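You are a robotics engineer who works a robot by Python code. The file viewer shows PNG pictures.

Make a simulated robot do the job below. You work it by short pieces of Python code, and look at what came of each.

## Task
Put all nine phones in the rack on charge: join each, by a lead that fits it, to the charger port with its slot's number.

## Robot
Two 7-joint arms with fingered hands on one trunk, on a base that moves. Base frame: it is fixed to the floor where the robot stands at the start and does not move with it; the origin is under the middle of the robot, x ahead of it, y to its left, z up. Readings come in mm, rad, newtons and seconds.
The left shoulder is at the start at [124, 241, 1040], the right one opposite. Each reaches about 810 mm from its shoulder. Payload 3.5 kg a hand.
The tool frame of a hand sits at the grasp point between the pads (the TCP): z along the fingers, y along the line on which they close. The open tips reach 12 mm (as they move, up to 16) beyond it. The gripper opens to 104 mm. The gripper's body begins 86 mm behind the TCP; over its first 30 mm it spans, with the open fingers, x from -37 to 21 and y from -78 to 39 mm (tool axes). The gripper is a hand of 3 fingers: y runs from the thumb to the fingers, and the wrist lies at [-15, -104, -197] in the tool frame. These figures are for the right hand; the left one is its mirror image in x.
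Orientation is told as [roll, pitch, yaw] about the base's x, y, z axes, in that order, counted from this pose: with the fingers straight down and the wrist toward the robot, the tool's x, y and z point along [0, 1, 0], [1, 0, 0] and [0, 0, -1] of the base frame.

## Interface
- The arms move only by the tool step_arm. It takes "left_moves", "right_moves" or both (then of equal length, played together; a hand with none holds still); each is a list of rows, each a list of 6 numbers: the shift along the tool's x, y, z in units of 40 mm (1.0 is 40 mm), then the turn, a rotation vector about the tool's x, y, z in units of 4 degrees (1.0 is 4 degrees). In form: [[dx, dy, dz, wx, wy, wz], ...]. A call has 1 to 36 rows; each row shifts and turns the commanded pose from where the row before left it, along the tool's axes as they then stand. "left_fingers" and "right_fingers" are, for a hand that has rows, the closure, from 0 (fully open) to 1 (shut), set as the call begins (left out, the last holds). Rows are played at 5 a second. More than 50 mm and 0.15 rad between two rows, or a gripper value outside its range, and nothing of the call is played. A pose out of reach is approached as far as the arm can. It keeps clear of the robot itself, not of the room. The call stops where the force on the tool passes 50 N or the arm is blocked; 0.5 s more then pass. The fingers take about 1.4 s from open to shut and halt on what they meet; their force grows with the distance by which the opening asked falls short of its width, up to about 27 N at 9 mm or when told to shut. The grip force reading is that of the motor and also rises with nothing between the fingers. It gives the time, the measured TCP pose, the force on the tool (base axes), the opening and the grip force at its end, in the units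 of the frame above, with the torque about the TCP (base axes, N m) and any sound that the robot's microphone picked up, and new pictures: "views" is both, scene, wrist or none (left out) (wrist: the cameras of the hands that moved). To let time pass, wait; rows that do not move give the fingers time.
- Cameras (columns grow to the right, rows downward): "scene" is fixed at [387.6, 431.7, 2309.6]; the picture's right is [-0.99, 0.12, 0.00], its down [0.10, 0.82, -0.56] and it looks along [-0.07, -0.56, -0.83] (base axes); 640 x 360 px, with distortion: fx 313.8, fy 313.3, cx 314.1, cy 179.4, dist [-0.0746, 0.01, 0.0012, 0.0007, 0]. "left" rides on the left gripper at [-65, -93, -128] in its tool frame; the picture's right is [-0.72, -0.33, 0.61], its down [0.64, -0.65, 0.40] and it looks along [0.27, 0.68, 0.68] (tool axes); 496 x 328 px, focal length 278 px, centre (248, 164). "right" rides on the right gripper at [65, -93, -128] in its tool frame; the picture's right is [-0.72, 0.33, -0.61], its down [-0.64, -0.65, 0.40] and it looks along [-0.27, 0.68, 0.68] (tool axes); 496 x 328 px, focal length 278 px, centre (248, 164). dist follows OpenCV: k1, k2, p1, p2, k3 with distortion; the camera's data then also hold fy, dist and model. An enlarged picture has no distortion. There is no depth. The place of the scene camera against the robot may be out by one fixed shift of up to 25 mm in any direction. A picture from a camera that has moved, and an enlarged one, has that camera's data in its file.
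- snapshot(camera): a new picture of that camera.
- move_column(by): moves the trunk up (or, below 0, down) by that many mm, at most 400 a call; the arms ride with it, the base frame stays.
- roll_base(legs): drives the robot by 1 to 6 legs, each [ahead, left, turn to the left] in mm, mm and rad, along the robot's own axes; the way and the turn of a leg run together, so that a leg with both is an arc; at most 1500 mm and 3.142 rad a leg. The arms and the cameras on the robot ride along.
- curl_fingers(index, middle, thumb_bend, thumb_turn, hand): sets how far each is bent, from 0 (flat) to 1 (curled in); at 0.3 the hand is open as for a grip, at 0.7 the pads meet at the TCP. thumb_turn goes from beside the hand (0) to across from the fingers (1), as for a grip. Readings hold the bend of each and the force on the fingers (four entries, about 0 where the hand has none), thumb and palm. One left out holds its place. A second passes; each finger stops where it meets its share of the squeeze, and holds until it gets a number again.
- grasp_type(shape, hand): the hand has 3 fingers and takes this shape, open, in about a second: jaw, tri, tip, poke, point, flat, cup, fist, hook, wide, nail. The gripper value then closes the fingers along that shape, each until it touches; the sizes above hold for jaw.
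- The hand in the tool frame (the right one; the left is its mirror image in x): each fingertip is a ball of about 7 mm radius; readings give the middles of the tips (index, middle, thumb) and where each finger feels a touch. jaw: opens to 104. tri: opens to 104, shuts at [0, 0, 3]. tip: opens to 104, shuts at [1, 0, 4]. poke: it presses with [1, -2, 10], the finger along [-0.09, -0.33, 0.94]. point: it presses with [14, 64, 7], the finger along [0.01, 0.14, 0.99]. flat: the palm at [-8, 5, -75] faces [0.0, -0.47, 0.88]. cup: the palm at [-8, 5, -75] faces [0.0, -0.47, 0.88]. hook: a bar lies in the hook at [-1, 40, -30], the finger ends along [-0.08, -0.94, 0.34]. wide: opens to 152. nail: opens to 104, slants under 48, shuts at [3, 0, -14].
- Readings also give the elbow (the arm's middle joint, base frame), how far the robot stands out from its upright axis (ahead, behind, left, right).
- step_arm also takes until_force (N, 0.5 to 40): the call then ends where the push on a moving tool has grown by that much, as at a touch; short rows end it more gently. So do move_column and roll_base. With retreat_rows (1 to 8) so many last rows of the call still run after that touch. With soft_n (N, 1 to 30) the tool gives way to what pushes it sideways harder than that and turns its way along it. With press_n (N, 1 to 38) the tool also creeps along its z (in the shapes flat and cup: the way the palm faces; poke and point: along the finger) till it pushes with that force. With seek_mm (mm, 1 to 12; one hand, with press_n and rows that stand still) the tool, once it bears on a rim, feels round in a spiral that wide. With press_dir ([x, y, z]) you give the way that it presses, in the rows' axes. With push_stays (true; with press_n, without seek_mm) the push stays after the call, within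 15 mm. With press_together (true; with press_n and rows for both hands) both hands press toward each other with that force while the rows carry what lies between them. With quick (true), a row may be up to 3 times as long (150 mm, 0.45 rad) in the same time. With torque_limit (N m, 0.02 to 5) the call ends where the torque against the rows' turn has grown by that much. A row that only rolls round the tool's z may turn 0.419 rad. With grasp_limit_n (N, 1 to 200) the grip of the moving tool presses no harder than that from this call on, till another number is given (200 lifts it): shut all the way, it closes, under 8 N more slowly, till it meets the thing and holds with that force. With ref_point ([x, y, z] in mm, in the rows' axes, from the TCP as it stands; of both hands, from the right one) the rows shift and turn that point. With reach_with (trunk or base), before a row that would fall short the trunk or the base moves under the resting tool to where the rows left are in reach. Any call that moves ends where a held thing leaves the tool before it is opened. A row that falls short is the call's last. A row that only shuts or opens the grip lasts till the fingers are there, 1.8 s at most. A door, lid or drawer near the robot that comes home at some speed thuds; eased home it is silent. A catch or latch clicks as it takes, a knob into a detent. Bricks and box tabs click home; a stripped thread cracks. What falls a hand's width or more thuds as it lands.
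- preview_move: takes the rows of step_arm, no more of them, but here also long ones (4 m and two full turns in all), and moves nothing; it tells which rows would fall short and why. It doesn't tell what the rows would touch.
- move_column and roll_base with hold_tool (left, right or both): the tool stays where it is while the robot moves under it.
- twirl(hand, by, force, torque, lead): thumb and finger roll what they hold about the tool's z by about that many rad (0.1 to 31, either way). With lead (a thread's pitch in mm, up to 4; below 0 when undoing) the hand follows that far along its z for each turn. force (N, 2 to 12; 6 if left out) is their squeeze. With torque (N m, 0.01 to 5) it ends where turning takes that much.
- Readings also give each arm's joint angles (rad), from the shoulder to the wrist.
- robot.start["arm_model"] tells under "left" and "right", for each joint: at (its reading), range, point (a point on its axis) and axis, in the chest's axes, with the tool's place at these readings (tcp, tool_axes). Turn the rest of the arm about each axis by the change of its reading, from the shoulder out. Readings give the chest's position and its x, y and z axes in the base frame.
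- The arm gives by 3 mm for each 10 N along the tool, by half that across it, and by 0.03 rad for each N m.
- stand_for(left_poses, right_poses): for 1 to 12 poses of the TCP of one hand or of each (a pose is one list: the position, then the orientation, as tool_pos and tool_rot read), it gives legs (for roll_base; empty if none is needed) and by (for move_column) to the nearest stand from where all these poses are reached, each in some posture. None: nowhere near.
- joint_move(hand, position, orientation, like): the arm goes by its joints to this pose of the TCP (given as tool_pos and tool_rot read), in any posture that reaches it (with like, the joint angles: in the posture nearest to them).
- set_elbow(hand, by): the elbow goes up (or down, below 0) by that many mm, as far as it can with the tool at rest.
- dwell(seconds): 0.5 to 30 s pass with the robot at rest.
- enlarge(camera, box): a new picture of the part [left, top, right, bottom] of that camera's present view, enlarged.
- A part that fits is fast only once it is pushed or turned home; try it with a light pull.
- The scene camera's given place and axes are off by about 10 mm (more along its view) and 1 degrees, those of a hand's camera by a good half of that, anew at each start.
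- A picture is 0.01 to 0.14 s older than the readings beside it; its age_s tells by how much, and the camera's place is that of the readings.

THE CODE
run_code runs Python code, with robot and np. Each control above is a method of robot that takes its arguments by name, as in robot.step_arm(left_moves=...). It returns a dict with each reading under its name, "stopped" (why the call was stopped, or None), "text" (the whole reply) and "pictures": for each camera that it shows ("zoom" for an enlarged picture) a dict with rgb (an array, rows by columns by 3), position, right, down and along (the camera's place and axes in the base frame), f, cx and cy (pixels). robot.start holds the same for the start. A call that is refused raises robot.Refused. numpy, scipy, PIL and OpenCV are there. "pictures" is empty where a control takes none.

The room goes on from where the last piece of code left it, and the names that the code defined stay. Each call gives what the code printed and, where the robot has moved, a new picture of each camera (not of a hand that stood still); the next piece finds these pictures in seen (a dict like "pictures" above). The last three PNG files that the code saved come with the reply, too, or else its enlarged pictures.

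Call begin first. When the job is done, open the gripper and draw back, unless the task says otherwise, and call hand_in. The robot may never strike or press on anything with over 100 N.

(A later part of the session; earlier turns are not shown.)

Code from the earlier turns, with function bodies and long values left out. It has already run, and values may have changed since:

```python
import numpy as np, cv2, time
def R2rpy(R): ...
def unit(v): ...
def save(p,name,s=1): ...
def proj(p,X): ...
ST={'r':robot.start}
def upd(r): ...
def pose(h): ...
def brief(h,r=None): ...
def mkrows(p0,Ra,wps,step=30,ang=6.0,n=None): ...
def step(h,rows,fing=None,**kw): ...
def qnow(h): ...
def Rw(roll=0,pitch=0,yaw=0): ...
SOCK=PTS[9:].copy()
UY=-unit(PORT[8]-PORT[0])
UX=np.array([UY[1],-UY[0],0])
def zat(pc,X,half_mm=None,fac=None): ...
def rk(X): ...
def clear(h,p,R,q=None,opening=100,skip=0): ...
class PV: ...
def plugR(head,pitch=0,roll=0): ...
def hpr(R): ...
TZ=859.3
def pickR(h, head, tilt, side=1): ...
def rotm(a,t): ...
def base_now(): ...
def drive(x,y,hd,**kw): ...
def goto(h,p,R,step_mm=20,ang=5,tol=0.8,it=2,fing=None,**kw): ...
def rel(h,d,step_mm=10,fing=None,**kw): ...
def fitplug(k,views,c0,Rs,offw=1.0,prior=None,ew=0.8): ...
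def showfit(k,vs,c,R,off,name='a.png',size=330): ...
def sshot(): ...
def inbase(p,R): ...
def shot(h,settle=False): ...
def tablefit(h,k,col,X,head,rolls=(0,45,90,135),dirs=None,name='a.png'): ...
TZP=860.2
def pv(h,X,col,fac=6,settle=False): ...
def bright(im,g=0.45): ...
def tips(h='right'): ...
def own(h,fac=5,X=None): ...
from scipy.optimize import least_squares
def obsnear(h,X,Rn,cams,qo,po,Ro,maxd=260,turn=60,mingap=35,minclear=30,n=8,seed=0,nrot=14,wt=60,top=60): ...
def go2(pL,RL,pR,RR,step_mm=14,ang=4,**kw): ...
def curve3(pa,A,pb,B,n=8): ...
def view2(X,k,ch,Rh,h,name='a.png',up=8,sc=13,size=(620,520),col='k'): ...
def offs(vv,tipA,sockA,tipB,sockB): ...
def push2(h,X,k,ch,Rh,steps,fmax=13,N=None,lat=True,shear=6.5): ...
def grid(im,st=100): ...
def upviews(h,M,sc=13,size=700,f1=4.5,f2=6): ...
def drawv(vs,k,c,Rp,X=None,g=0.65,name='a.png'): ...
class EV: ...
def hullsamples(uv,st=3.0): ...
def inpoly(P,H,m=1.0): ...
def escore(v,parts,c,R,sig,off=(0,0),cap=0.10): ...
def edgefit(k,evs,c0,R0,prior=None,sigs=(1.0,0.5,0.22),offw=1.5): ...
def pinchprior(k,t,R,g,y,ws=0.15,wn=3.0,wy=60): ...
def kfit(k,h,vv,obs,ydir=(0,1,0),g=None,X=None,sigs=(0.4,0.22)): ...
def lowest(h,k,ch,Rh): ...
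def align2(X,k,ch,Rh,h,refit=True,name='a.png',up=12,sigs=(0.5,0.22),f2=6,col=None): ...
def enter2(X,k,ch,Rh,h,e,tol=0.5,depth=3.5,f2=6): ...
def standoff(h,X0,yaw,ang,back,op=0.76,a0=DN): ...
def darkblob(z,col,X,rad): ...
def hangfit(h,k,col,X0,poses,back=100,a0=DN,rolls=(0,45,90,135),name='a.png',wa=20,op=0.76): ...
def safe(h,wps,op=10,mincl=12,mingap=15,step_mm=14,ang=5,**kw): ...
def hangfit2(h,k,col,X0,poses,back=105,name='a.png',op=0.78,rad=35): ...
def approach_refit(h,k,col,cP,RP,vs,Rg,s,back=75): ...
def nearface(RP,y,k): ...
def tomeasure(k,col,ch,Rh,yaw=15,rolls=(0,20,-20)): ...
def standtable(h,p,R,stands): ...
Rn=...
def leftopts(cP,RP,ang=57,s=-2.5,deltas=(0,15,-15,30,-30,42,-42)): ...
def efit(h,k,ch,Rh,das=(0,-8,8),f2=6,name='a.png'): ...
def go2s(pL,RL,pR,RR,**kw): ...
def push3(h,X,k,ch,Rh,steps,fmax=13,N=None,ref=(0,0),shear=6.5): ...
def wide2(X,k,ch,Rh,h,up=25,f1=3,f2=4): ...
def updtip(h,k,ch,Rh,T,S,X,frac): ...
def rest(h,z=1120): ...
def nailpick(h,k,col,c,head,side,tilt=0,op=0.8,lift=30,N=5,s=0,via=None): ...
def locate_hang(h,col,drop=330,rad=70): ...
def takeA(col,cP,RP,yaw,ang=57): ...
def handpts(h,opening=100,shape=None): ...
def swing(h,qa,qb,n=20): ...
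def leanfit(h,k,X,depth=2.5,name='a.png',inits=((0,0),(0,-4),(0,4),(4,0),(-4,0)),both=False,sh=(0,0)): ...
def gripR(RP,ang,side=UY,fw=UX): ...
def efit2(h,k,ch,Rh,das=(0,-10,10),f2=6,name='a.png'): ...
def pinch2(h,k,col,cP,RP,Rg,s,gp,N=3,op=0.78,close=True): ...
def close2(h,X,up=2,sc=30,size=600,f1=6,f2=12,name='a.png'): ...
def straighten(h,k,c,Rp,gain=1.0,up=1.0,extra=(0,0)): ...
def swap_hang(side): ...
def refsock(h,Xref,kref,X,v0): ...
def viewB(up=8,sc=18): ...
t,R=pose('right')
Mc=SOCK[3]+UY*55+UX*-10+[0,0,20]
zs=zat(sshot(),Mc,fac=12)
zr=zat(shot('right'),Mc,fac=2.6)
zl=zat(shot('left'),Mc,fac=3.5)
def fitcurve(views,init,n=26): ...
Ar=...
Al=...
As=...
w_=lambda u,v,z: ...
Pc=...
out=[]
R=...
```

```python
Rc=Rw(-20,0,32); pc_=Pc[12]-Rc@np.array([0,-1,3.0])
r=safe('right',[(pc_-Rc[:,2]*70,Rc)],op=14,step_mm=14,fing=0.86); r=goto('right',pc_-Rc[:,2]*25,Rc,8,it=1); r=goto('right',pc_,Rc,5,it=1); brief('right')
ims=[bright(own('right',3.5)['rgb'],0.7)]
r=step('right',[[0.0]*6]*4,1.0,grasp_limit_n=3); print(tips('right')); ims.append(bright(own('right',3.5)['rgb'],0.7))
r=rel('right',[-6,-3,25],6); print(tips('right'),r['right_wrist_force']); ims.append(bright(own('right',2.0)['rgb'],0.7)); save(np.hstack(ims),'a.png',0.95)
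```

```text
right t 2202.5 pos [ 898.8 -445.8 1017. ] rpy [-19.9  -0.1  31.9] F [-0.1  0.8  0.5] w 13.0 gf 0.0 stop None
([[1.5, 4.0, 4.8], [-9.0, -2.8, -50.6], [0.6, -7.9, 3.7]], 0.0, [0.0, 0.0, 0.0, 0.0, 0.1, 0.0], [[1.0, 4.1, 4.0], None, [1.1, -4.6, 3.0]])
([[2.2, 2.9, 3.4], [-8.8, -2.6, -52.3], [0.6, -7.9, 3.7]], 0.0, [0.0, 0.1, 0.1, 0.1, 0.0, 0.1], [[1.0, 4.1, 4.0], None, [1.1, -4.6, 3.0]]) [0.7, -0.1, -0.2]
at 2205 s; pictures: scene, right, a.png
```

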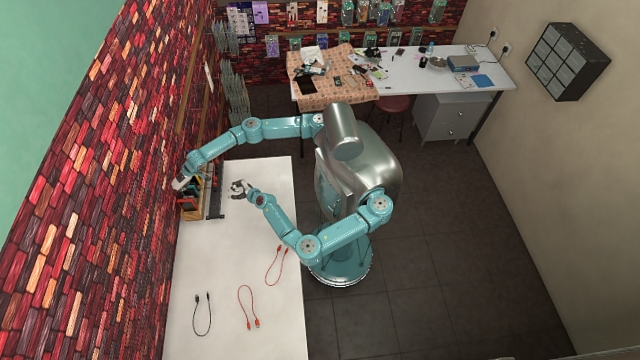

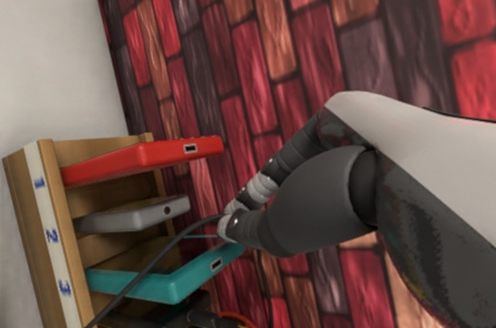

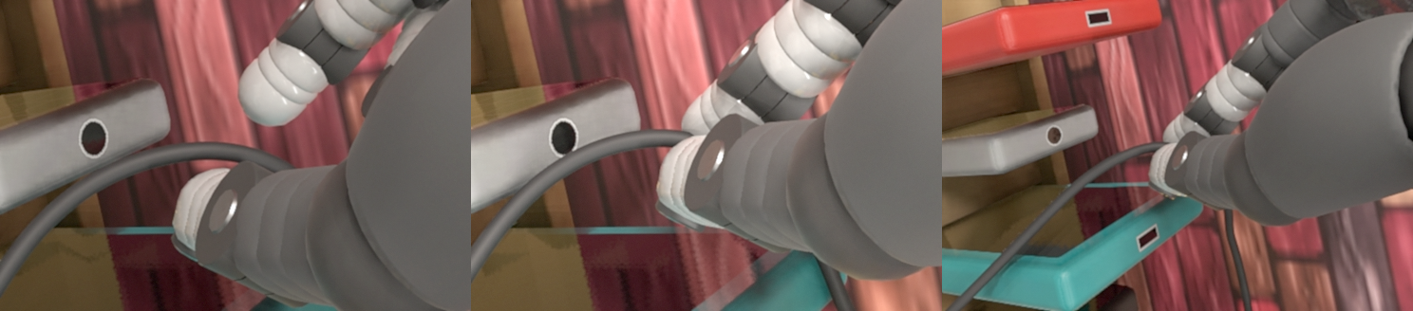

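```python
r=safe('left',[(pose('left')[0]+[-40,70,20],pose('left')[1])],op=15,step_mm=20)
r=safe('right',[(w_(-25,45,72),Rc),(w_(-70,0,75),Rw(-20,0,45)),(w_(-98,-55,62),Rw(-20,0,55))],op=5,step_mm=8,until_force=3); brief('right'); print(tips('right')[2])
zs=zat(sshot(),w_(-50,-20,20),fac=8); zl=zat(shot('left'),w_(-50,-20,20),fac=3)
save(np.hstack([bright(zs['rgb'][:328],0.8),bright(zl['rgb'],0.8)]),'a.png',1.25)
```

```text
right t 2214.2 pos [ 786.8 -564.  1050.2] rpy [-20.1  -0.1  54.9] F [0.3 0.8 0.6] w 0.0 gf 2.6 stop None
[0.0, 0.0, 0.0, 0.0, 0.0, 0.0]
at 2214 s; pictures: scene, right, left, a.png
```

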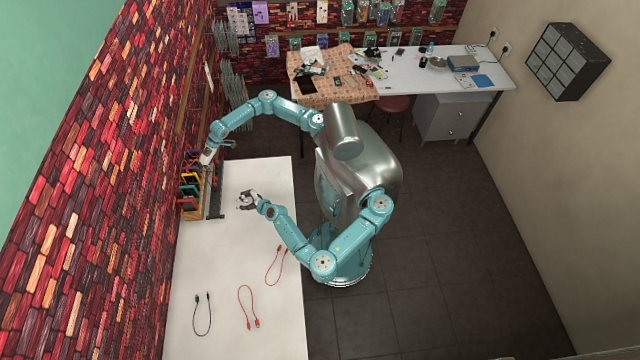

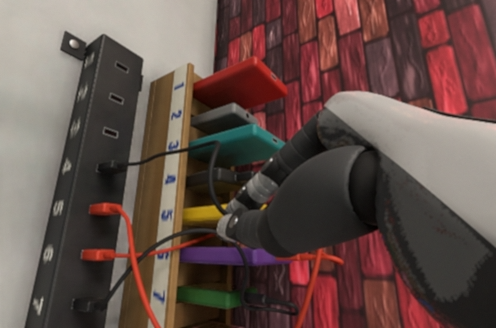

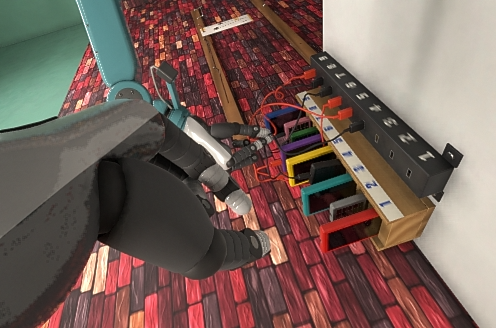

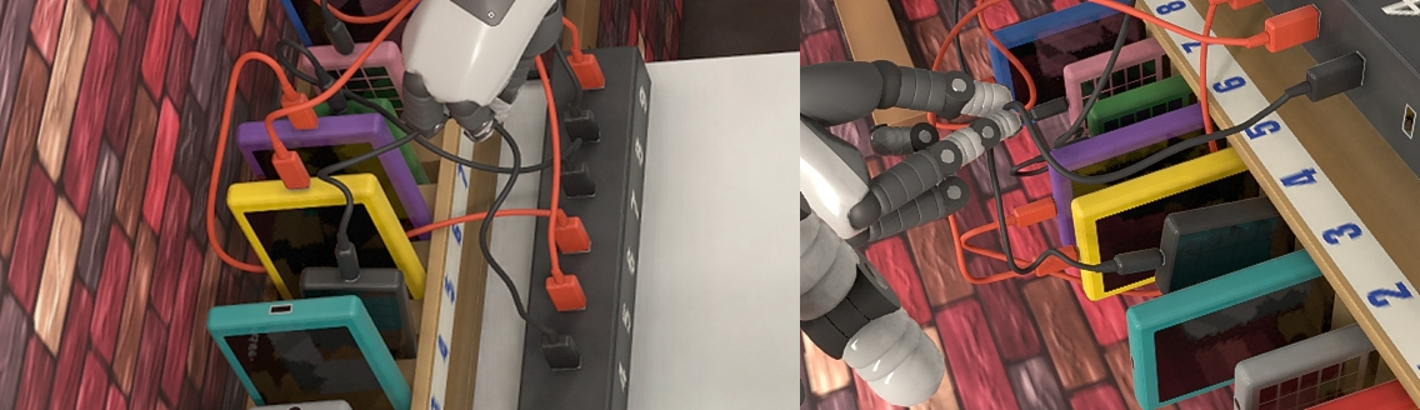

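```python
r=safe('right',[(w_(-98,-82,55),Rw(-20,0,55))],op=5,step_mm=7,until_force=3); print(r['right_wrist_force'])
r=step('right',[[0.0]*6]*5,0.78); t,R=pose('right'); r=safe('right',[(t-R[:,2]*45,R),(t-R[:,2]*75+[-40,0,0],R)],op=25,step_mm=8,until_force=3); brief('right')
r=upd(robot.dwell(seconds=1.5))
zs=zat(sshot(),w_(-50,-20,20),fac=8); zl=zat(shot('left'),w_(-50,-20,20),fac=3)
save(np.hstack([bright(zs['rgb'][:328],0.8),bright(zl['rgb'],0.8)]),'a.png',1.25)
```

```text
[0.3, 0.0, -0.1]
STOPPED stopped in row 10 (right hand): the force on the tool changed by as much as was asked; the commanded pose now lies on the row's line, as far along as the tool got
Traceback (most recent call last):
  File "code377", line 2, in <module>
    r=step('right',[[0.0]*6]*5,0.78); t,R=pose('right'); r=safe('right',[(t-R[:,2]*45,R),(t-R[:,2]*75+[-40,0,0],R)],op=25,step_mm=8,until_force=3); brief('right')
                                                           ~~~~^^^^^^^^^^^^^^^^^^^^^^^^^^^^^^^^^^^^^^^^^^^^^^^^^^^^^^^^^^^^^^^^^^^^^^^^^^^^^^^^^^^
  File "code213", line 12, in safe
    if r['stopped']: raise RuntimeError('stopped '+str(r['stopped']))
                     ^^^^^^^^^^^^^^^^^^^^^^^^^^^^^^^^^^^^^^^^^^^^^^^^
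RuntimeError: stopped stopped in row 10 (right hand): the force on the tool changed by as much as was asked; the commanded pose now lies on the row's line, as far along as the tool got
at 2221 s; pictures: scene, right
```

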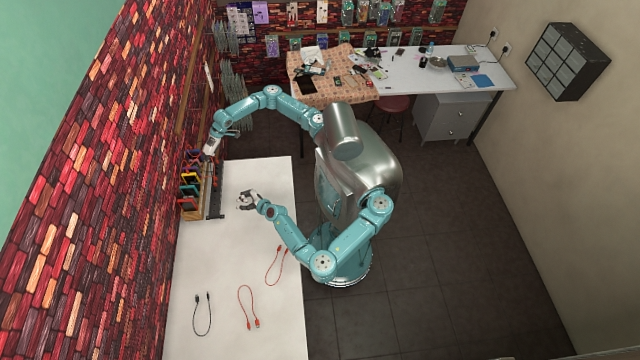

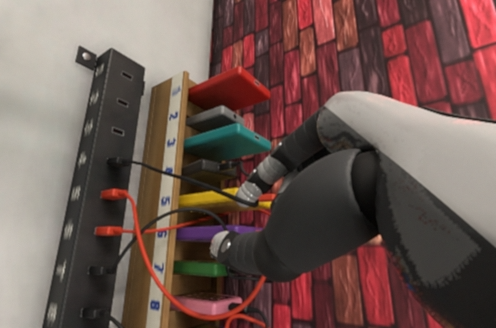

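```python
print(ST['r']['right_wrist_force'],tips('right')); t,R=pose('right'); print(t,rk(t)-rk(SOCK[3]))
r=rel('right',[8,4,-22],6); print(r['right_wrist_force'],tips('right')[2]); t,R=pose('right')
zs=zat(sshot(),t+[0,10,0],fac=12); zl=zat(shot('left'),t+[0,0,10],fac=5)
save(np.hstack([bright(zs['rgb'][:328],0.7),bright(zl['rgb'],0.7)]),'a.png',1.25)
```

```text
[1.6, 0.9, -2.7] ([[-0.4, 17.5, 3.0], [-8.9, -3.2, -46.7], [0.1, -19.2, 2.4]], 22.8, [0.1, 0.0, 0.0, 0.0, 0.1, 0.0], [[1.0, 4.1, 4.0], None, [1.1, -4.6, 3.0]])
[ 758.6 -585.9 1092.8] [-123.85  -74.03  104.52]
[-0.1, 0.0, 0.0] [0.1, 0.0, 0.0, 0.0, 0.0, 0.0]
at 2222 s; pictures: scene, right, a.png
```

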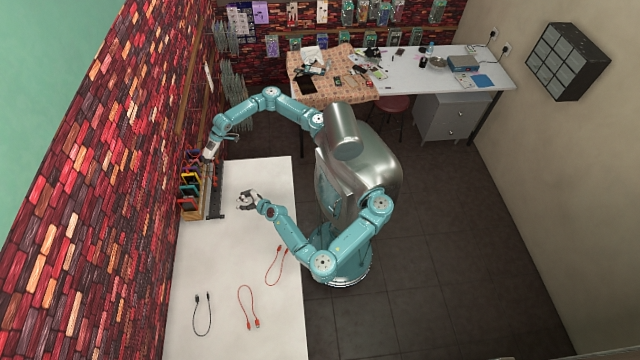

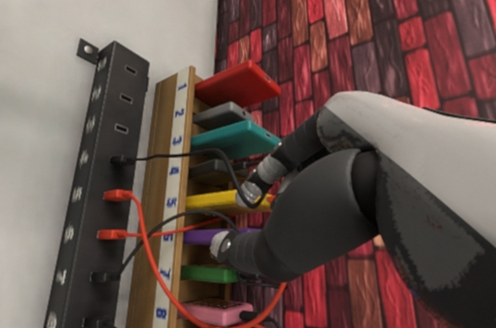

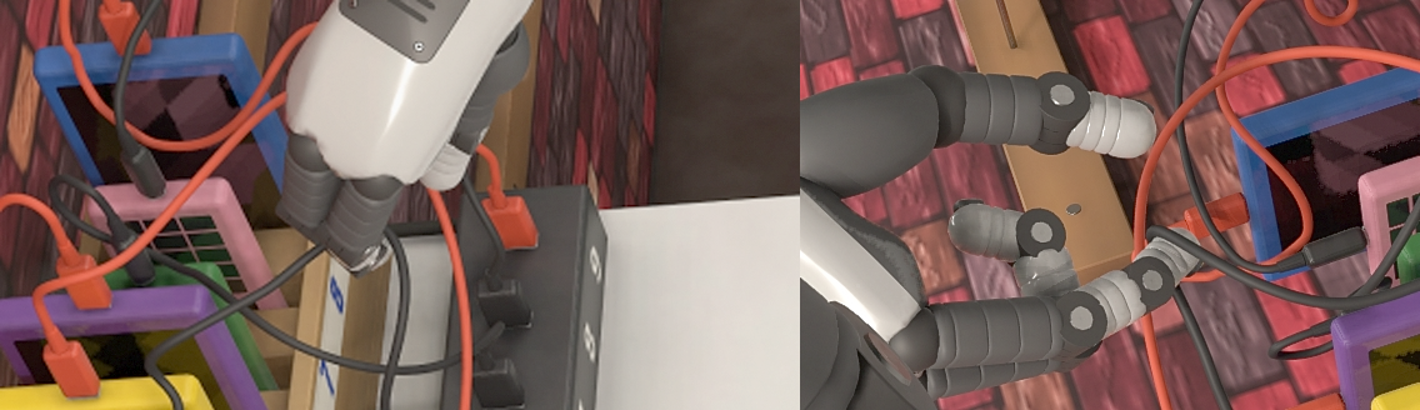

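```python
r=step('right',[[0.0]*6]*4,0.55); t,R=pose('right'); r=rel('right',R[:,1]*16+[0,0,4],5,until_force=2.5)
ims=[bright(zat(shot('left'),pose('right')[0]+[0,15,0],fac=5)['rgb'],0.7)]
r=rel('right',[0,0,28],5,until_force=2.5); print(r['right_wrist_force'],r['stopped'])
ims.append(bright(zat(shot('left'),pose('right')[0]+[0,15,-20],fac=4)['rgb'],0.7)); save(np.hstack(ims),'a.png',1.3)
```

```text
[-0.3, 0.3, -0.2] None
at 2227 s; pictures: scene, right, a.png
```

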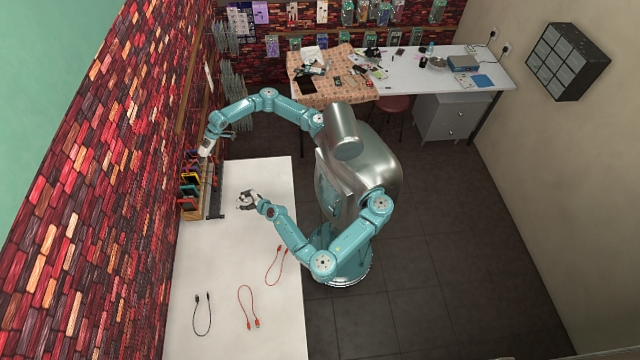

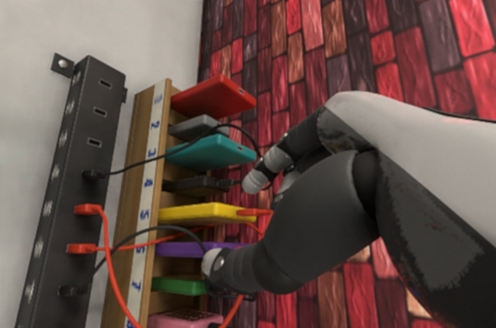

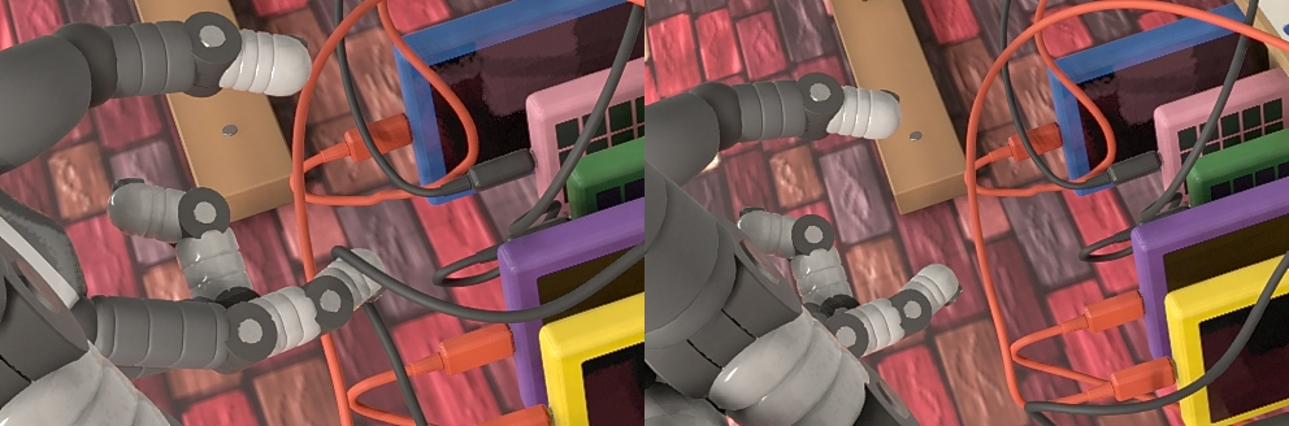

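```python
t,R=pose('right'); r=safe('right',[(t+[-30,10,40],R)],op=45,step_mm=12); r=step('right',[[0.0]*6]*4,0.8)
Mc=w_(-45,15,30)
zs=zat(sshot(),Mc,fac=10); zr=zat(shot('right'),Mc,fac=2.2); zl=zat(shot('left'),Mc,fac=3.2)
save(np.hstack([grid(bright(zr['rgb'],0.7)),grid(bright(zl['rgb'],0.7))]),'a.png',1.0); save(grid(bright(zs['rgb'],0.7)),'b.png',1.0)
```

```text
at 2231 s; pictures: scene, right, a.png, b.png
```

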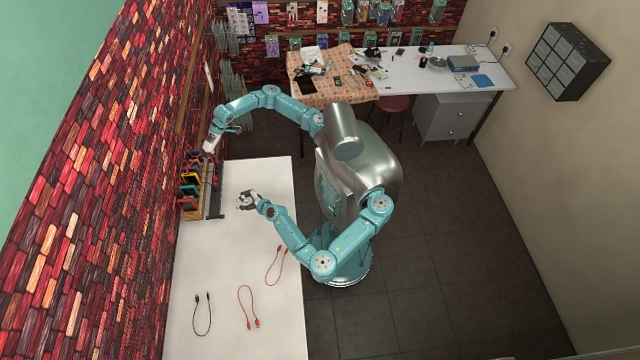

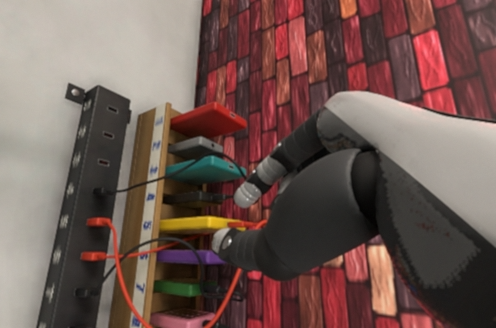

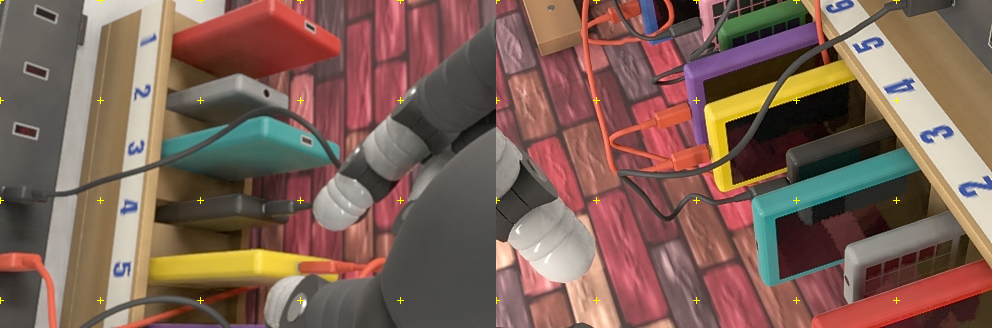

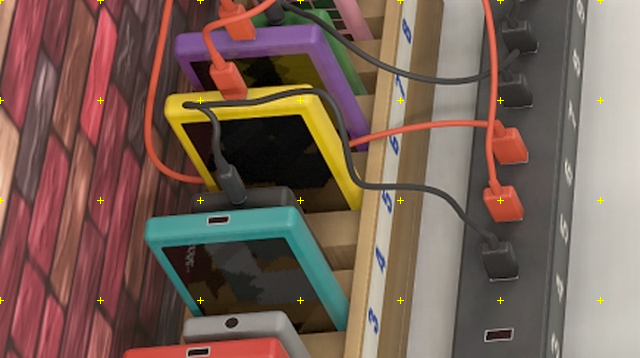

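```python
t,R=pose('right'); r=safe('right',[(t+[-90,-20,10],R)],op=20,step_mm=20); rest('left'); rest('right')
r=upd(robot.move_column(by=-60)); COL=280; drive(100,-370,0); drive(98,0,0); print(qnow('left'),qnow('right'),ST['r']['left_elbow'])
cC,RC,vs=tablefit('right','C','r',np.array([436,-155,TZ+6.]),-118,rolls=(0,45,90,135))
res=fitplug('A',[PV(zat(shot('right'),np.array([470,-172,TZ+6.]),fac=5),'r')],np.array([470,-172,TZ+6.]),[plugR(-118,0,r_) for r_ in (0,-30,30)],prior=lambda c,R: 2*(c[2]-TZ-7)**2); print(res[0][1],hpr(res[0][2]))
save(zat(shot('right'),np.array([453,-160,TZ+6.]),fac=2.5)['rgb'],'b.png')
```

```text
base [96.2, -363.1, 0.007] None
base [104.1, -20.7, -0.003] None
[ 1.31  1.1  -0.98  2.4   1.01 -1.17 -0.18] [ 1.28  1.09 -0.82  2.21  1.33 -1.32 -0.13] [325.2, 477.7, 1138.2]
no look pose
-335 [ 434.71 -155.36  866.06] [-118.95    2.01  136.94] [-0.01  0.  ]
-323 [ 435.04 -154.77  865.21] [-117.86   16.44   50.44] [-0.05  0.02]
-323 [ 435.02 -154.82  865.34] [-117.85   16.37   50.53] [-0.04  0.01]
[ 469.16 -171.06  866.3 ] [-118.51    1.22  -31.48]
at 2245 s; pictures: scene, right, left, a.png, b.png
```

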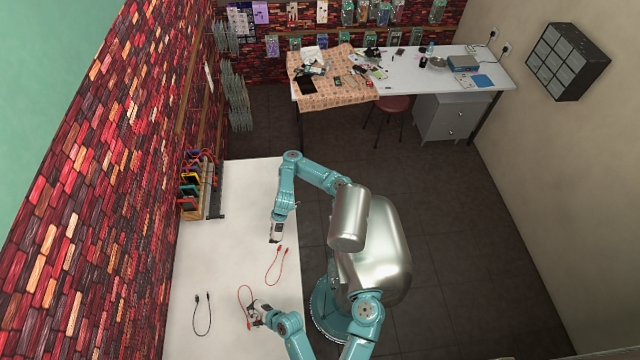

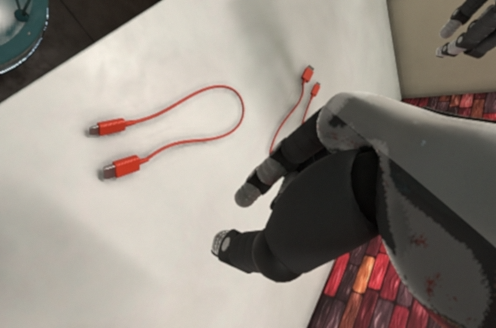

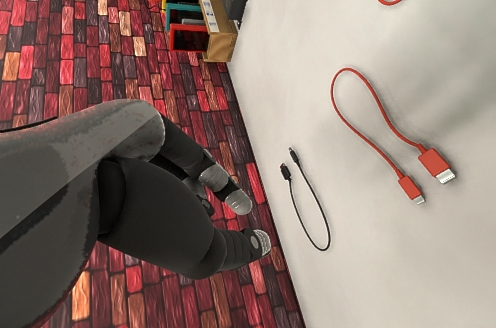

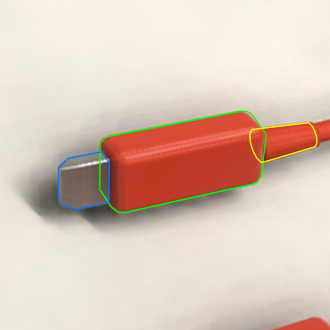

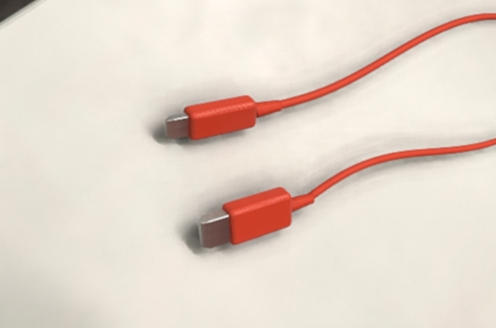

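```python
cC=np.array([435.0,-155.4,866]); hC=-119; lat=np.array([np.cos(np.radians(-29)),np.sin(np.radians(-29)),0])
pN=np.r_[(cC+lat*17.6)[:2],TZP+12.5]; print(TZ,TZP)
stands=[(-20,0,280),(-20,0.2,280),(-20,-0.2,280),(40,0,280),(40,-0.2,280),(60,-0.35,280),(-100,0,280),(-100,0.3,280)]
for R in (Rw(0,0,61),Rw(15,0,61),Rw(0,-15,61)): print(standtable('right',pN,R,stands))
for side,tilt in ((-1,0),(1,0)):
    Rg=pickR('right',hC,tilt,side); print(side,np.degrees(R2rpy(Rg)).round(),standtable('right',cC+[0,0,-12],Rg,stands))
```

```text
859.3 860.2
[(0.12, -1.24), None, (0.3, -1.02), (0.15, -0.22), (0.32, -1.09), (0.48, -0.5), (0.16, -1.23), None]
[(0.3, -1.19), (0.14, -0.05), (0.49, -0.82), (0.34, -1.17), (0.52, -0.87), (0.65, -1.36), (0.31, -1.03), (0.06, -0.33)]
[(0.12, -0.58), None, (0.28, -0.38), (0.18, -0.04), (0.33, -0.93), (0.49, -1.03), (0.11, -0.78), None]
-1 [  0.   0. -29.] [(0.07, -1.8), None, (0.22, -1.66), None, (0.12, 1.65), (0.22, 1.58), (0.28, 1.65), (0.06, 1.66)]
1 [  0.   0. 151.] [(0.42, -1.59), (0.42, -1.59), (0.43, -1.58), (0.39, -1.61), (0.41, -1.6), (0.4, -1.6), (0.44, 1.57), (0.42, -1.55)]
at 2245 s; pictures: none, as the robot has not moved
```

```python
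rest('right'); drive(base_now()[0],base_now()[1],-0.2)
Rn=Rw(10,0,61); gT=np.array([0.8,-1.5,3.6]); pN=np.r_[(cC+lat*17.0)[:2],TZP+9.5]-Rn@gT
r=safe('right',[(pN+[0,0,90],Rn)],op=5,step_mm=20,fing=1.0,grasp_limit_n=3); r=goto('right',pN+[0,0,22],Rn,10,it=2,tol=0.7); print(qnow('right'))
ims=[own('right',2.5)['rgb']]
t,R=pose('right'); r=step('right',mkrows(t,R,[(pN,Rn)],4)+[[0.0]*6]*2,until_force=2.5); brief('right'); ims.append(own('right',2.5)['rgb'])
if not r['stopped']:
    r=rel('right',lat*28,4,until_force=3); brief('right'); r=rel('right',-lat*4+[0,0,50],8); ims.append(shot('right')['rgb'])
save(np.hstack(ims),'a.png',0.95)
```

```text
Traceback (most recent call last):
  File "code383", line 1, in <module>
    rest('right'); drive(base_now()[0],base_now()[1],-0.2)
    ~~~~^^^^^^^^^
  File "code246", line 5, in rest
    safe(h,([(t+[-30,0,1060-t[2]],R0_)] if t[2]<1040 else [])+[(p,R)],op=20,step_mm=22,ang=6)
    ~~~~^^^^^^^^^^^^^^^^^^^^^^^^^^^^^^^^^^^^^^^^^^^^^^^^^^^^^^^^^^^^^^^^^^^^^^^^^^^^^^^^^^^^^
  File "code213", line 10, in safe
    if e>4 or cl<mincl or g<mingap: raise RuntimeError(f'{h} path: err {e:.1f} clear {cl:.0f} gap {g:.0f} q {q}')
                                    ^^^^^^^^^^^^^^^^^^^^^^^^^^^^^^^^^^^^^^^^^^^^^^^^^^^^^^^^^^^^^^^^^^^^^^^^^^^^^
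RuntimeError: right path: err 8.7 clear 141 gap 239 q [ 1.56  1.06 -0.94  2.13  1.47 -1.38 -0.11]
at 2245 s; pictures: none, as the robot has not moved
```

```python
brief('right'); t,R=pose('right'); r=safe('right',[(np.array([560,-230,1080.]),Rw(-10,0,70))],op=20,step_mm=20); drive(base_now()[0],base_now()[1],-0.2)
Rn=Rw(10,0,61); gT=np.array([0.8,-1.5,3.6]); pN=np.r_[(cC+lat*17.0)[:2],TZP+9.5]-Rn@gT
r=safe('right',[(pN+[15,-10,90],Rn)],op=5,step_mm=20,fing=1.0,grasp_limit_n=3); r=goto('right',pN+[0,0,22],Rn,10,it=2,tol=0.7); print(qnow('right')); brief('right')
ims=[own('right',2.5)['rgb']]
t,R=pose('right'); r=step('right',mkrows(t,R,[(pN,Rn)],4)+[[0.0]*6]*2,until_force=2.5); brief('right'); ims.append(own('right',2.5)['rgb'])
if not r['stopped']:
    r=rel('right',lat*28,4,until_force=3); brief('right'); r=rel('right',-lat*4+[0,0,50],8); ims.append(shot('right')['rgb'])
save(np.hstack(ims),'a.png',0.95)
```

```text
right t 2244.7 pos [ 488.7 -180.5 1006.7] rpy [-24.4  15.5  84.7] F [-0.6  0.   0.4] w 20.3 gf 0.0 stop None
base [101.2, -18.9, -0.214] None
[ 0.98  0.73 -1.06  2.1   1.32 -1.17 -0.06]
right t 2252.2 pos [ 451.9 -163.1  894.6] rpy [10.1  0.3 60.8] F [0.1 0.  0.2] w 0.0 gf 3.3 stop None
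right t 2253.9 pos [ 451.  -162.9  874.3] rpy [10.1  0.2 60.8] F [ 0.7  0.4 -0.2] w 0.0 gf 2.5 stop None
right t 2255.8 pos [ 476.6 -175.3  875.4] rpy [ 9.7  0.  60.8] F [ 0.1  0.7 -0.4] w 0.0 gf 3.1 stop None
at 2258 s; pictures: scene, right, left, a.png
```

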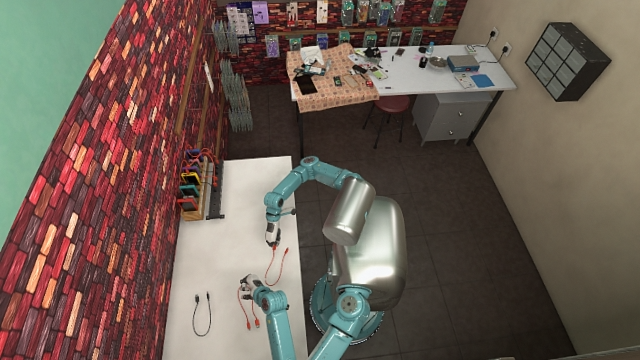

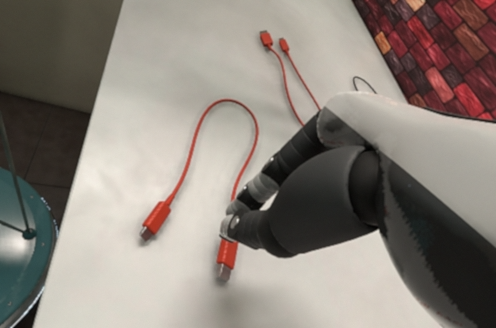

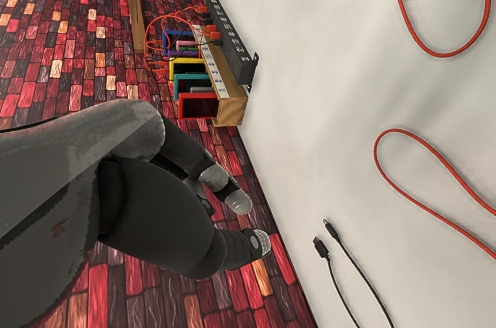

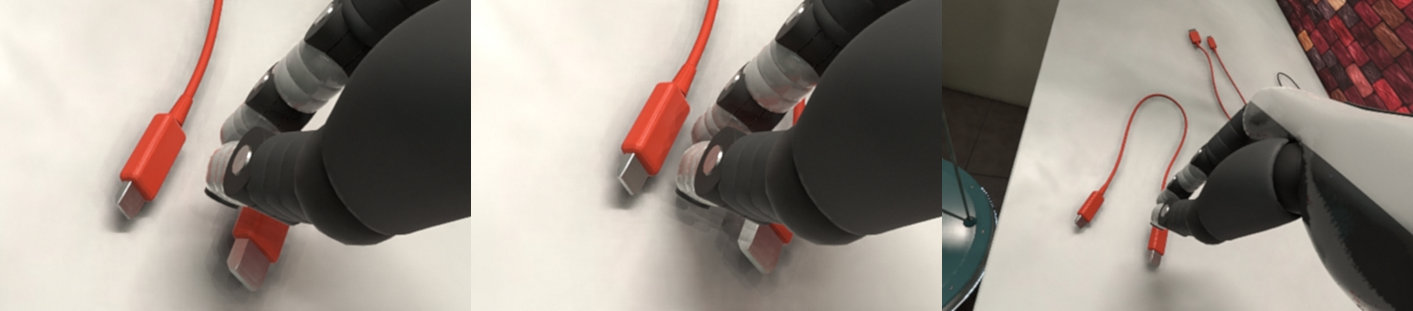

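```python
r=step('right',[[0.0]*6]*3,0.8); t,R=pose('right')
r=safe('right',[(np.array([560,-215,985.]),Rw(10,0,50))],op=20,step_mm=16); XA=np.array([492,-182,TZ+8.])
v1=pv('right',XA,'r',4,True)
r=safe('right',[(np.array([530,-290,965.]),Rw(-15,-10,65))],op=20,step_mm=16); v2=pv('right',XA,'r',4,True); vs=[v1,v2]
res=fitplug('A',vs,XA,[plugR(-105,0,r_) for r_ in (0,45,90,135)],prior=lambda c,R: 0.12*(c[2]-TZ-7)**2)
for s,c,R,off in res[:3]: print(round(s),c,hpr(R),off.ravel())
s,cA,RA,off=res[0]; showfit('A',vs,cA,RA,off,'a.png',400)
```

```text
-792 [ 490.33 -179.15  867.61] [-106.99    0.7   144.78] [ 0.16  0.43 -0.01 -0.53]
-792 [ 490.36 -179.06  867.4 ] [-106.97    0.76  -35.27] [ 0.15  0.45  0.08 -0.56]
-792 [ 490.39 -178.95  867.23] [-106.96    0.8   144.93] [ 0.13  0.5   0.12 -0.55]
at 2264 s; pictures: scene, right, a.png
```

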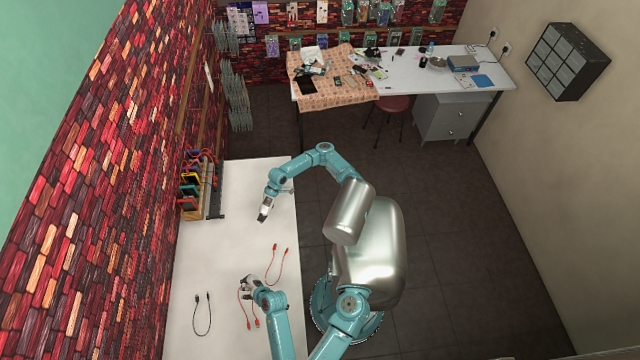

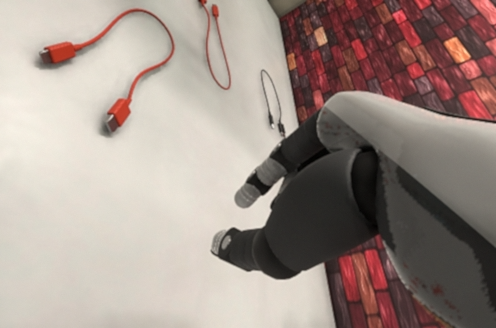

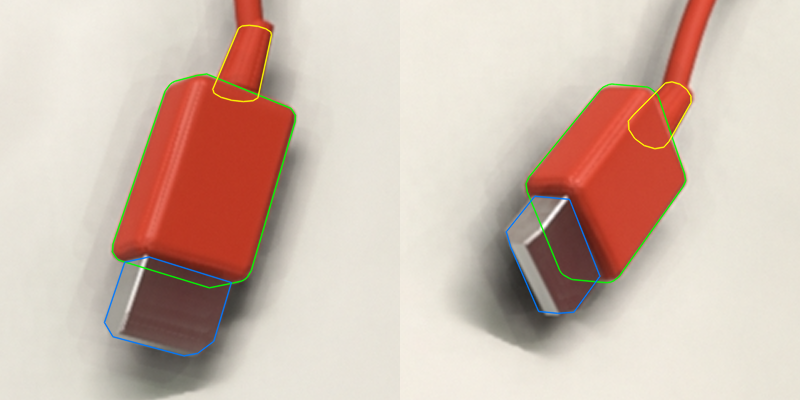

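```python
v3=pv('right',cC,'r',5,True); res=fitplug('C',[v3],cC,[plugR(-119,0,137)],prior=lambda c,R: 6*(c[2]-866.3)**2+300*R[2,0]**2); s,c,R,off=res[0]; print(c,hpr(R),off.ravel()); showfit('C',[v3],c,R,off,'b.png',300)
if np.linalg.norm(c-cC)<4:
    cC=(c+cC)/2; hC=hpr(R)[0]
    nailpick('right','C','r',cC,hC,1,tilt=0,op=0.78,s=-1,via=Rw(-10,0,110)); brief('right'); print(qnow('right'))
```

```text
[ 435.09 -154.23  866.28] [-120.27    2.36  130.4 ] [-0.04 -0.05]
on table [ 0.03  0.35 -0.3 ] [-0.2, 0.5, 1.3] None ([[1.7, 18.7, -14.4], [-8.0, -3.7, -46.9], [1.4, -20.5, -15.0]], 23.9, [1.0, 0.0, 0.0, 0.1, 0.0, 0.0])
shut [-1.97  0.25 -0.3 ] [0.1, -0.3, 4.0] ([[3.2, 10.9, -13.9], [-8.6, -3.6, -55.8], [2.9, -13.5, -15.9]], 9.9, [5.5, 0.1, 0.1, 0.0, 4.1, 0.0], [[4.1, 8.0, -13.3], None, [2.4, -8.2, -12.8]])
lifted None ([[3.3, 9.1, -15.2], [-8.4, -2.2, -57.3], [4.2, -11.0, -16.2]], 5.9, [2.3, 0.0, 0.0, 0.0, 3.1, 0.1], [[3.1, 2.5, -16.1], None, [3.0, -5.5, -13.2]])
right t 2277.2 pos [ 435.7 -148.3  881.1] rpy [ -0.3  -0.1 149.6] F [ 0.4 -1.1  0. ] w 5.9 gf 5.2 stop None
[ 1.26  0.38 -1.34  1.66  1.81 -1.66 -1.56]
at 2277 s; pictures: scene, right, b.png, a.png
```

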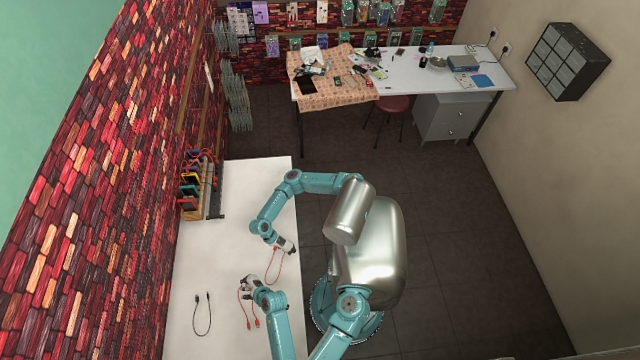

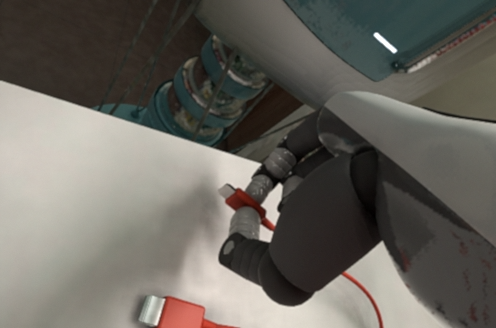

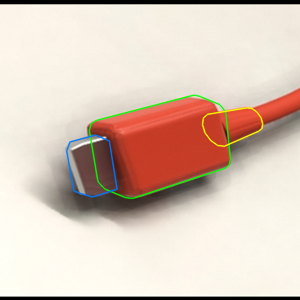

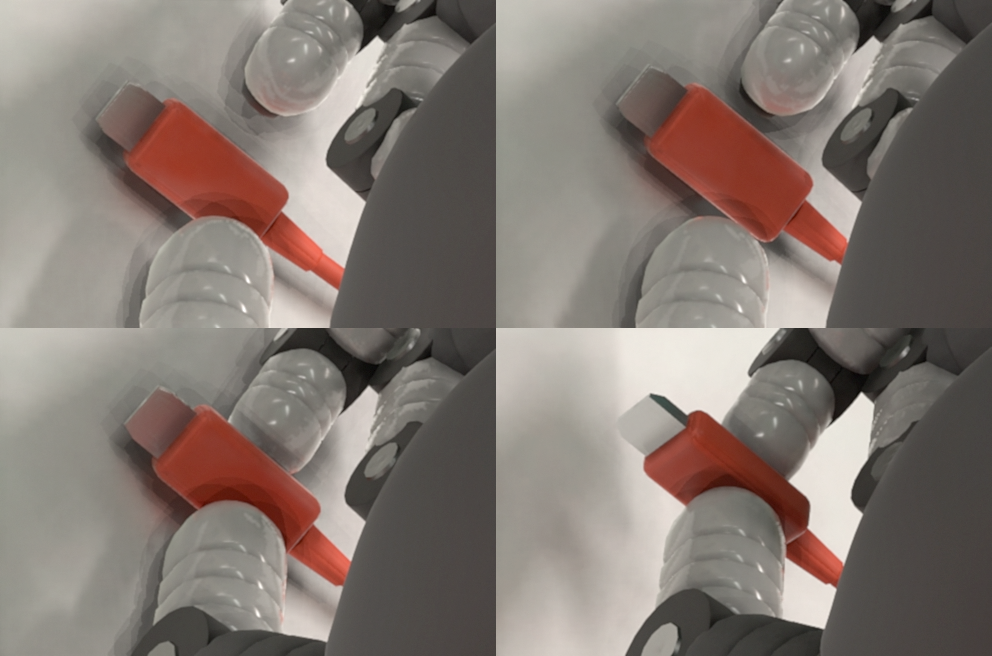

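```python
r=step('right',[[0.0]*6]*6,1.0,grasp_limit_n=6); r=upd(robot.dwell(seconds=1.5)); print(tips('right')); ims=[bright(own('right',4,np.array([3,-1,-14.]))['rgb'],0.7)]
if ST['r']['right_finger forces'][0]>3:
    r=safe('right',[(np.array([470,-160,990.]),Rw(0,0,130)),(np.array([530,-185,1090.]),Rw(15,0,75)),(np.array([560,-200,1190.]),Rw(40,-5,35)),(np.array([572,-215,1280.]),Rw(56,-10,15))],op=10,step_mm=16); brief('right'); print(tips('right'),qnow('right'))
    ims.append(bright(own('right',4,np.array([3,-1,-14.]))['rgb'],0.7))
    drive(100,-200,0,hold_tool='right'); r=safe('right',[inbase([480,20,1280],Rw(58,-10,20))],op=10); r=upd(robot.dwell(seconds=1.5)); X0=locate_hang('right','r')
save(np.hstack(ims),'a.png')
```

```text
([[3.5, 7.6, -14.0], [-8.9, -2.9, -58.3], [3.0, -11.1, -14.6]], 4.1, [3.6, 0.1, 0.0, 0.0, 4.9, 0.1], [[3.1, 3.2, -15.6], None, [2.6, -5.3, -12.4]])
right t 2288.0 pos [ 574.7 -214.2 1280.6] rpy [55.9 -9.7 15.1] F [-0.2  0.  -0.1] w 3.9 gf 5.6 stop None
([[3.5, 7.6, -14.0], [-8.0, -2.6, -59.1], [3.0, -11.1, -14.6]], 3.9, [3.7, 0.1, 0.0, 0.1, 4.9, 0.0], [[2.6, 2.9, -15.5], None, [2.8, -5.1, -13.1]]) [ 1.72  0.83 -1.    1.61  2.11 -1.02  0.61]
base [101.8, -194.0, 0.005] None
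hanging plug near [ 594.1 -211.7  931.5]
at 2298 s; pictures: scene, right, left, b.png, a.png
```

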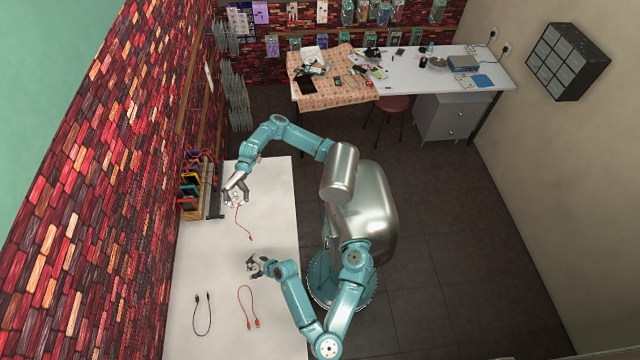

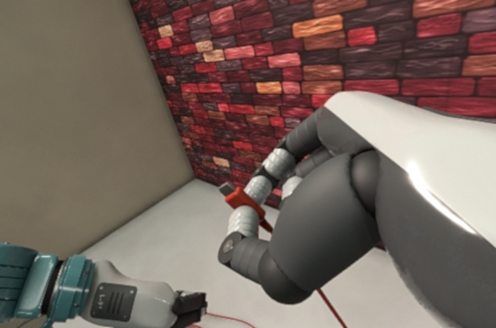

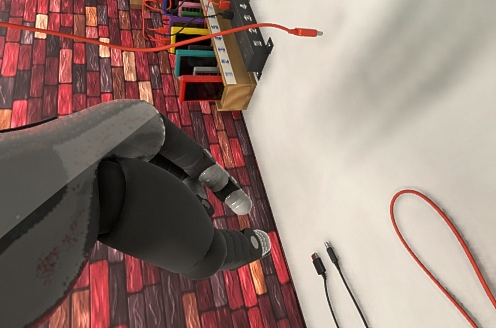

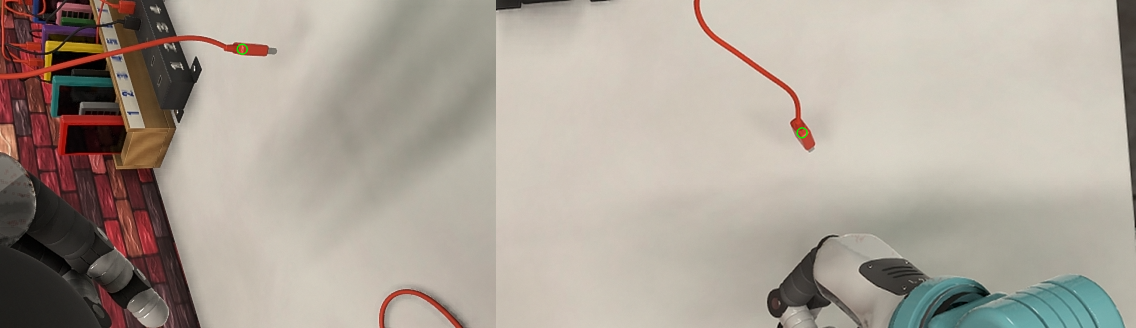

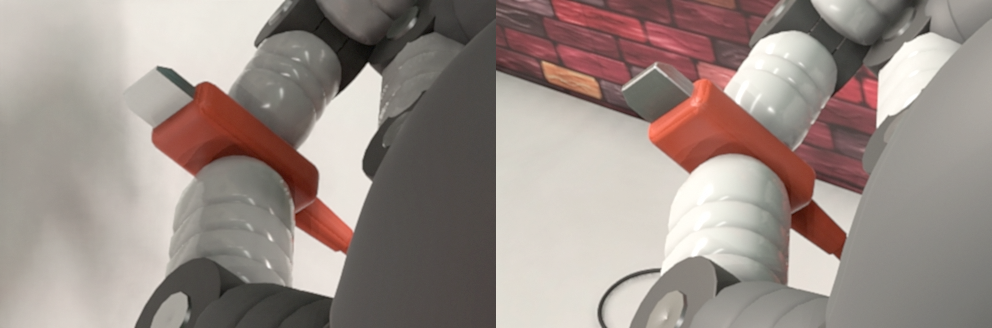

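```python
t,R=pose('right'); r=safe('right',[(t,rotm([0,0,1],np.radians(35))@R)],op=10); print(qnow('right')); r=upd(robot.dwell(seconds=2)); X0=locate_hang('right','r',drop=345)
cP,RP,vs=hangfit2('left','A','r',X0+[0,0,-4],((-135,50),(-100,48)),rad=25); print(qnow('left'))
opts=leftopts(cP,RP,deltas=(0,15,-15,30,-30))
```

```text
[ 1.71  0.33 -0.94  1.17  2.27 -1.31  0.25]
hanging plug near [ 609.7 -194.9  927.4]
standoff 0.0 121 201 [ 1.18  0.87 -1.12  2.02  1.88 -0.87 -1.81]
standoff 0.0 121 194 [ 1.11  0.67 -1.16  2.39  0.67 -1.07 -0.42]
-549.1 [ 610.67 -193.57  922.85] [-0.01  0.   -1.  ] face 31 [-0.52  0.06  0.52  0.44]
-549.1 [ 610.76 -193.72  922.8 ] [-0.01  0.   -1.  ] face 31 [-0.51  0.04  0.58  0.53]
-549.0 [ 610.71 -193.56  922.97] [-0.02  0.   -1.  ] face 31 [-0.43 -0.    0.63  0.38]
[ 1.09  0.67 -1.15  2.38  0.68 -1.06 -0.44]
0 delta 0 rpy [  57.   -1. -149.] cl 53 jm 0.56 gap 223 [ 1.14  0.54 -1.17  1.45  2.11 -1.04 -2.44]
1 delta 15 rpy [  57.   -1. -164.] cl 53 jm 0.35 gap 222 [ 1.17  0.37 -1.07  1.14  2.12 -1.42 -2.66]
2 delta -15 rpy [  56.   -0. -134.] cl 53 jm 0.82 gap 225 [ 1.12  0.65 -1.23  1.7   1.91 -0.7  -2.1 ]
3 delta -30 rpy [  56.   -0. -119.] cl 53 jm 0.62 gap 226 [ 1.18  0.7  -1.39  1.89  1.31 -0.43 -1.38]
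at 2307 s; pictures: scene, right, left, b.png, a.png
```

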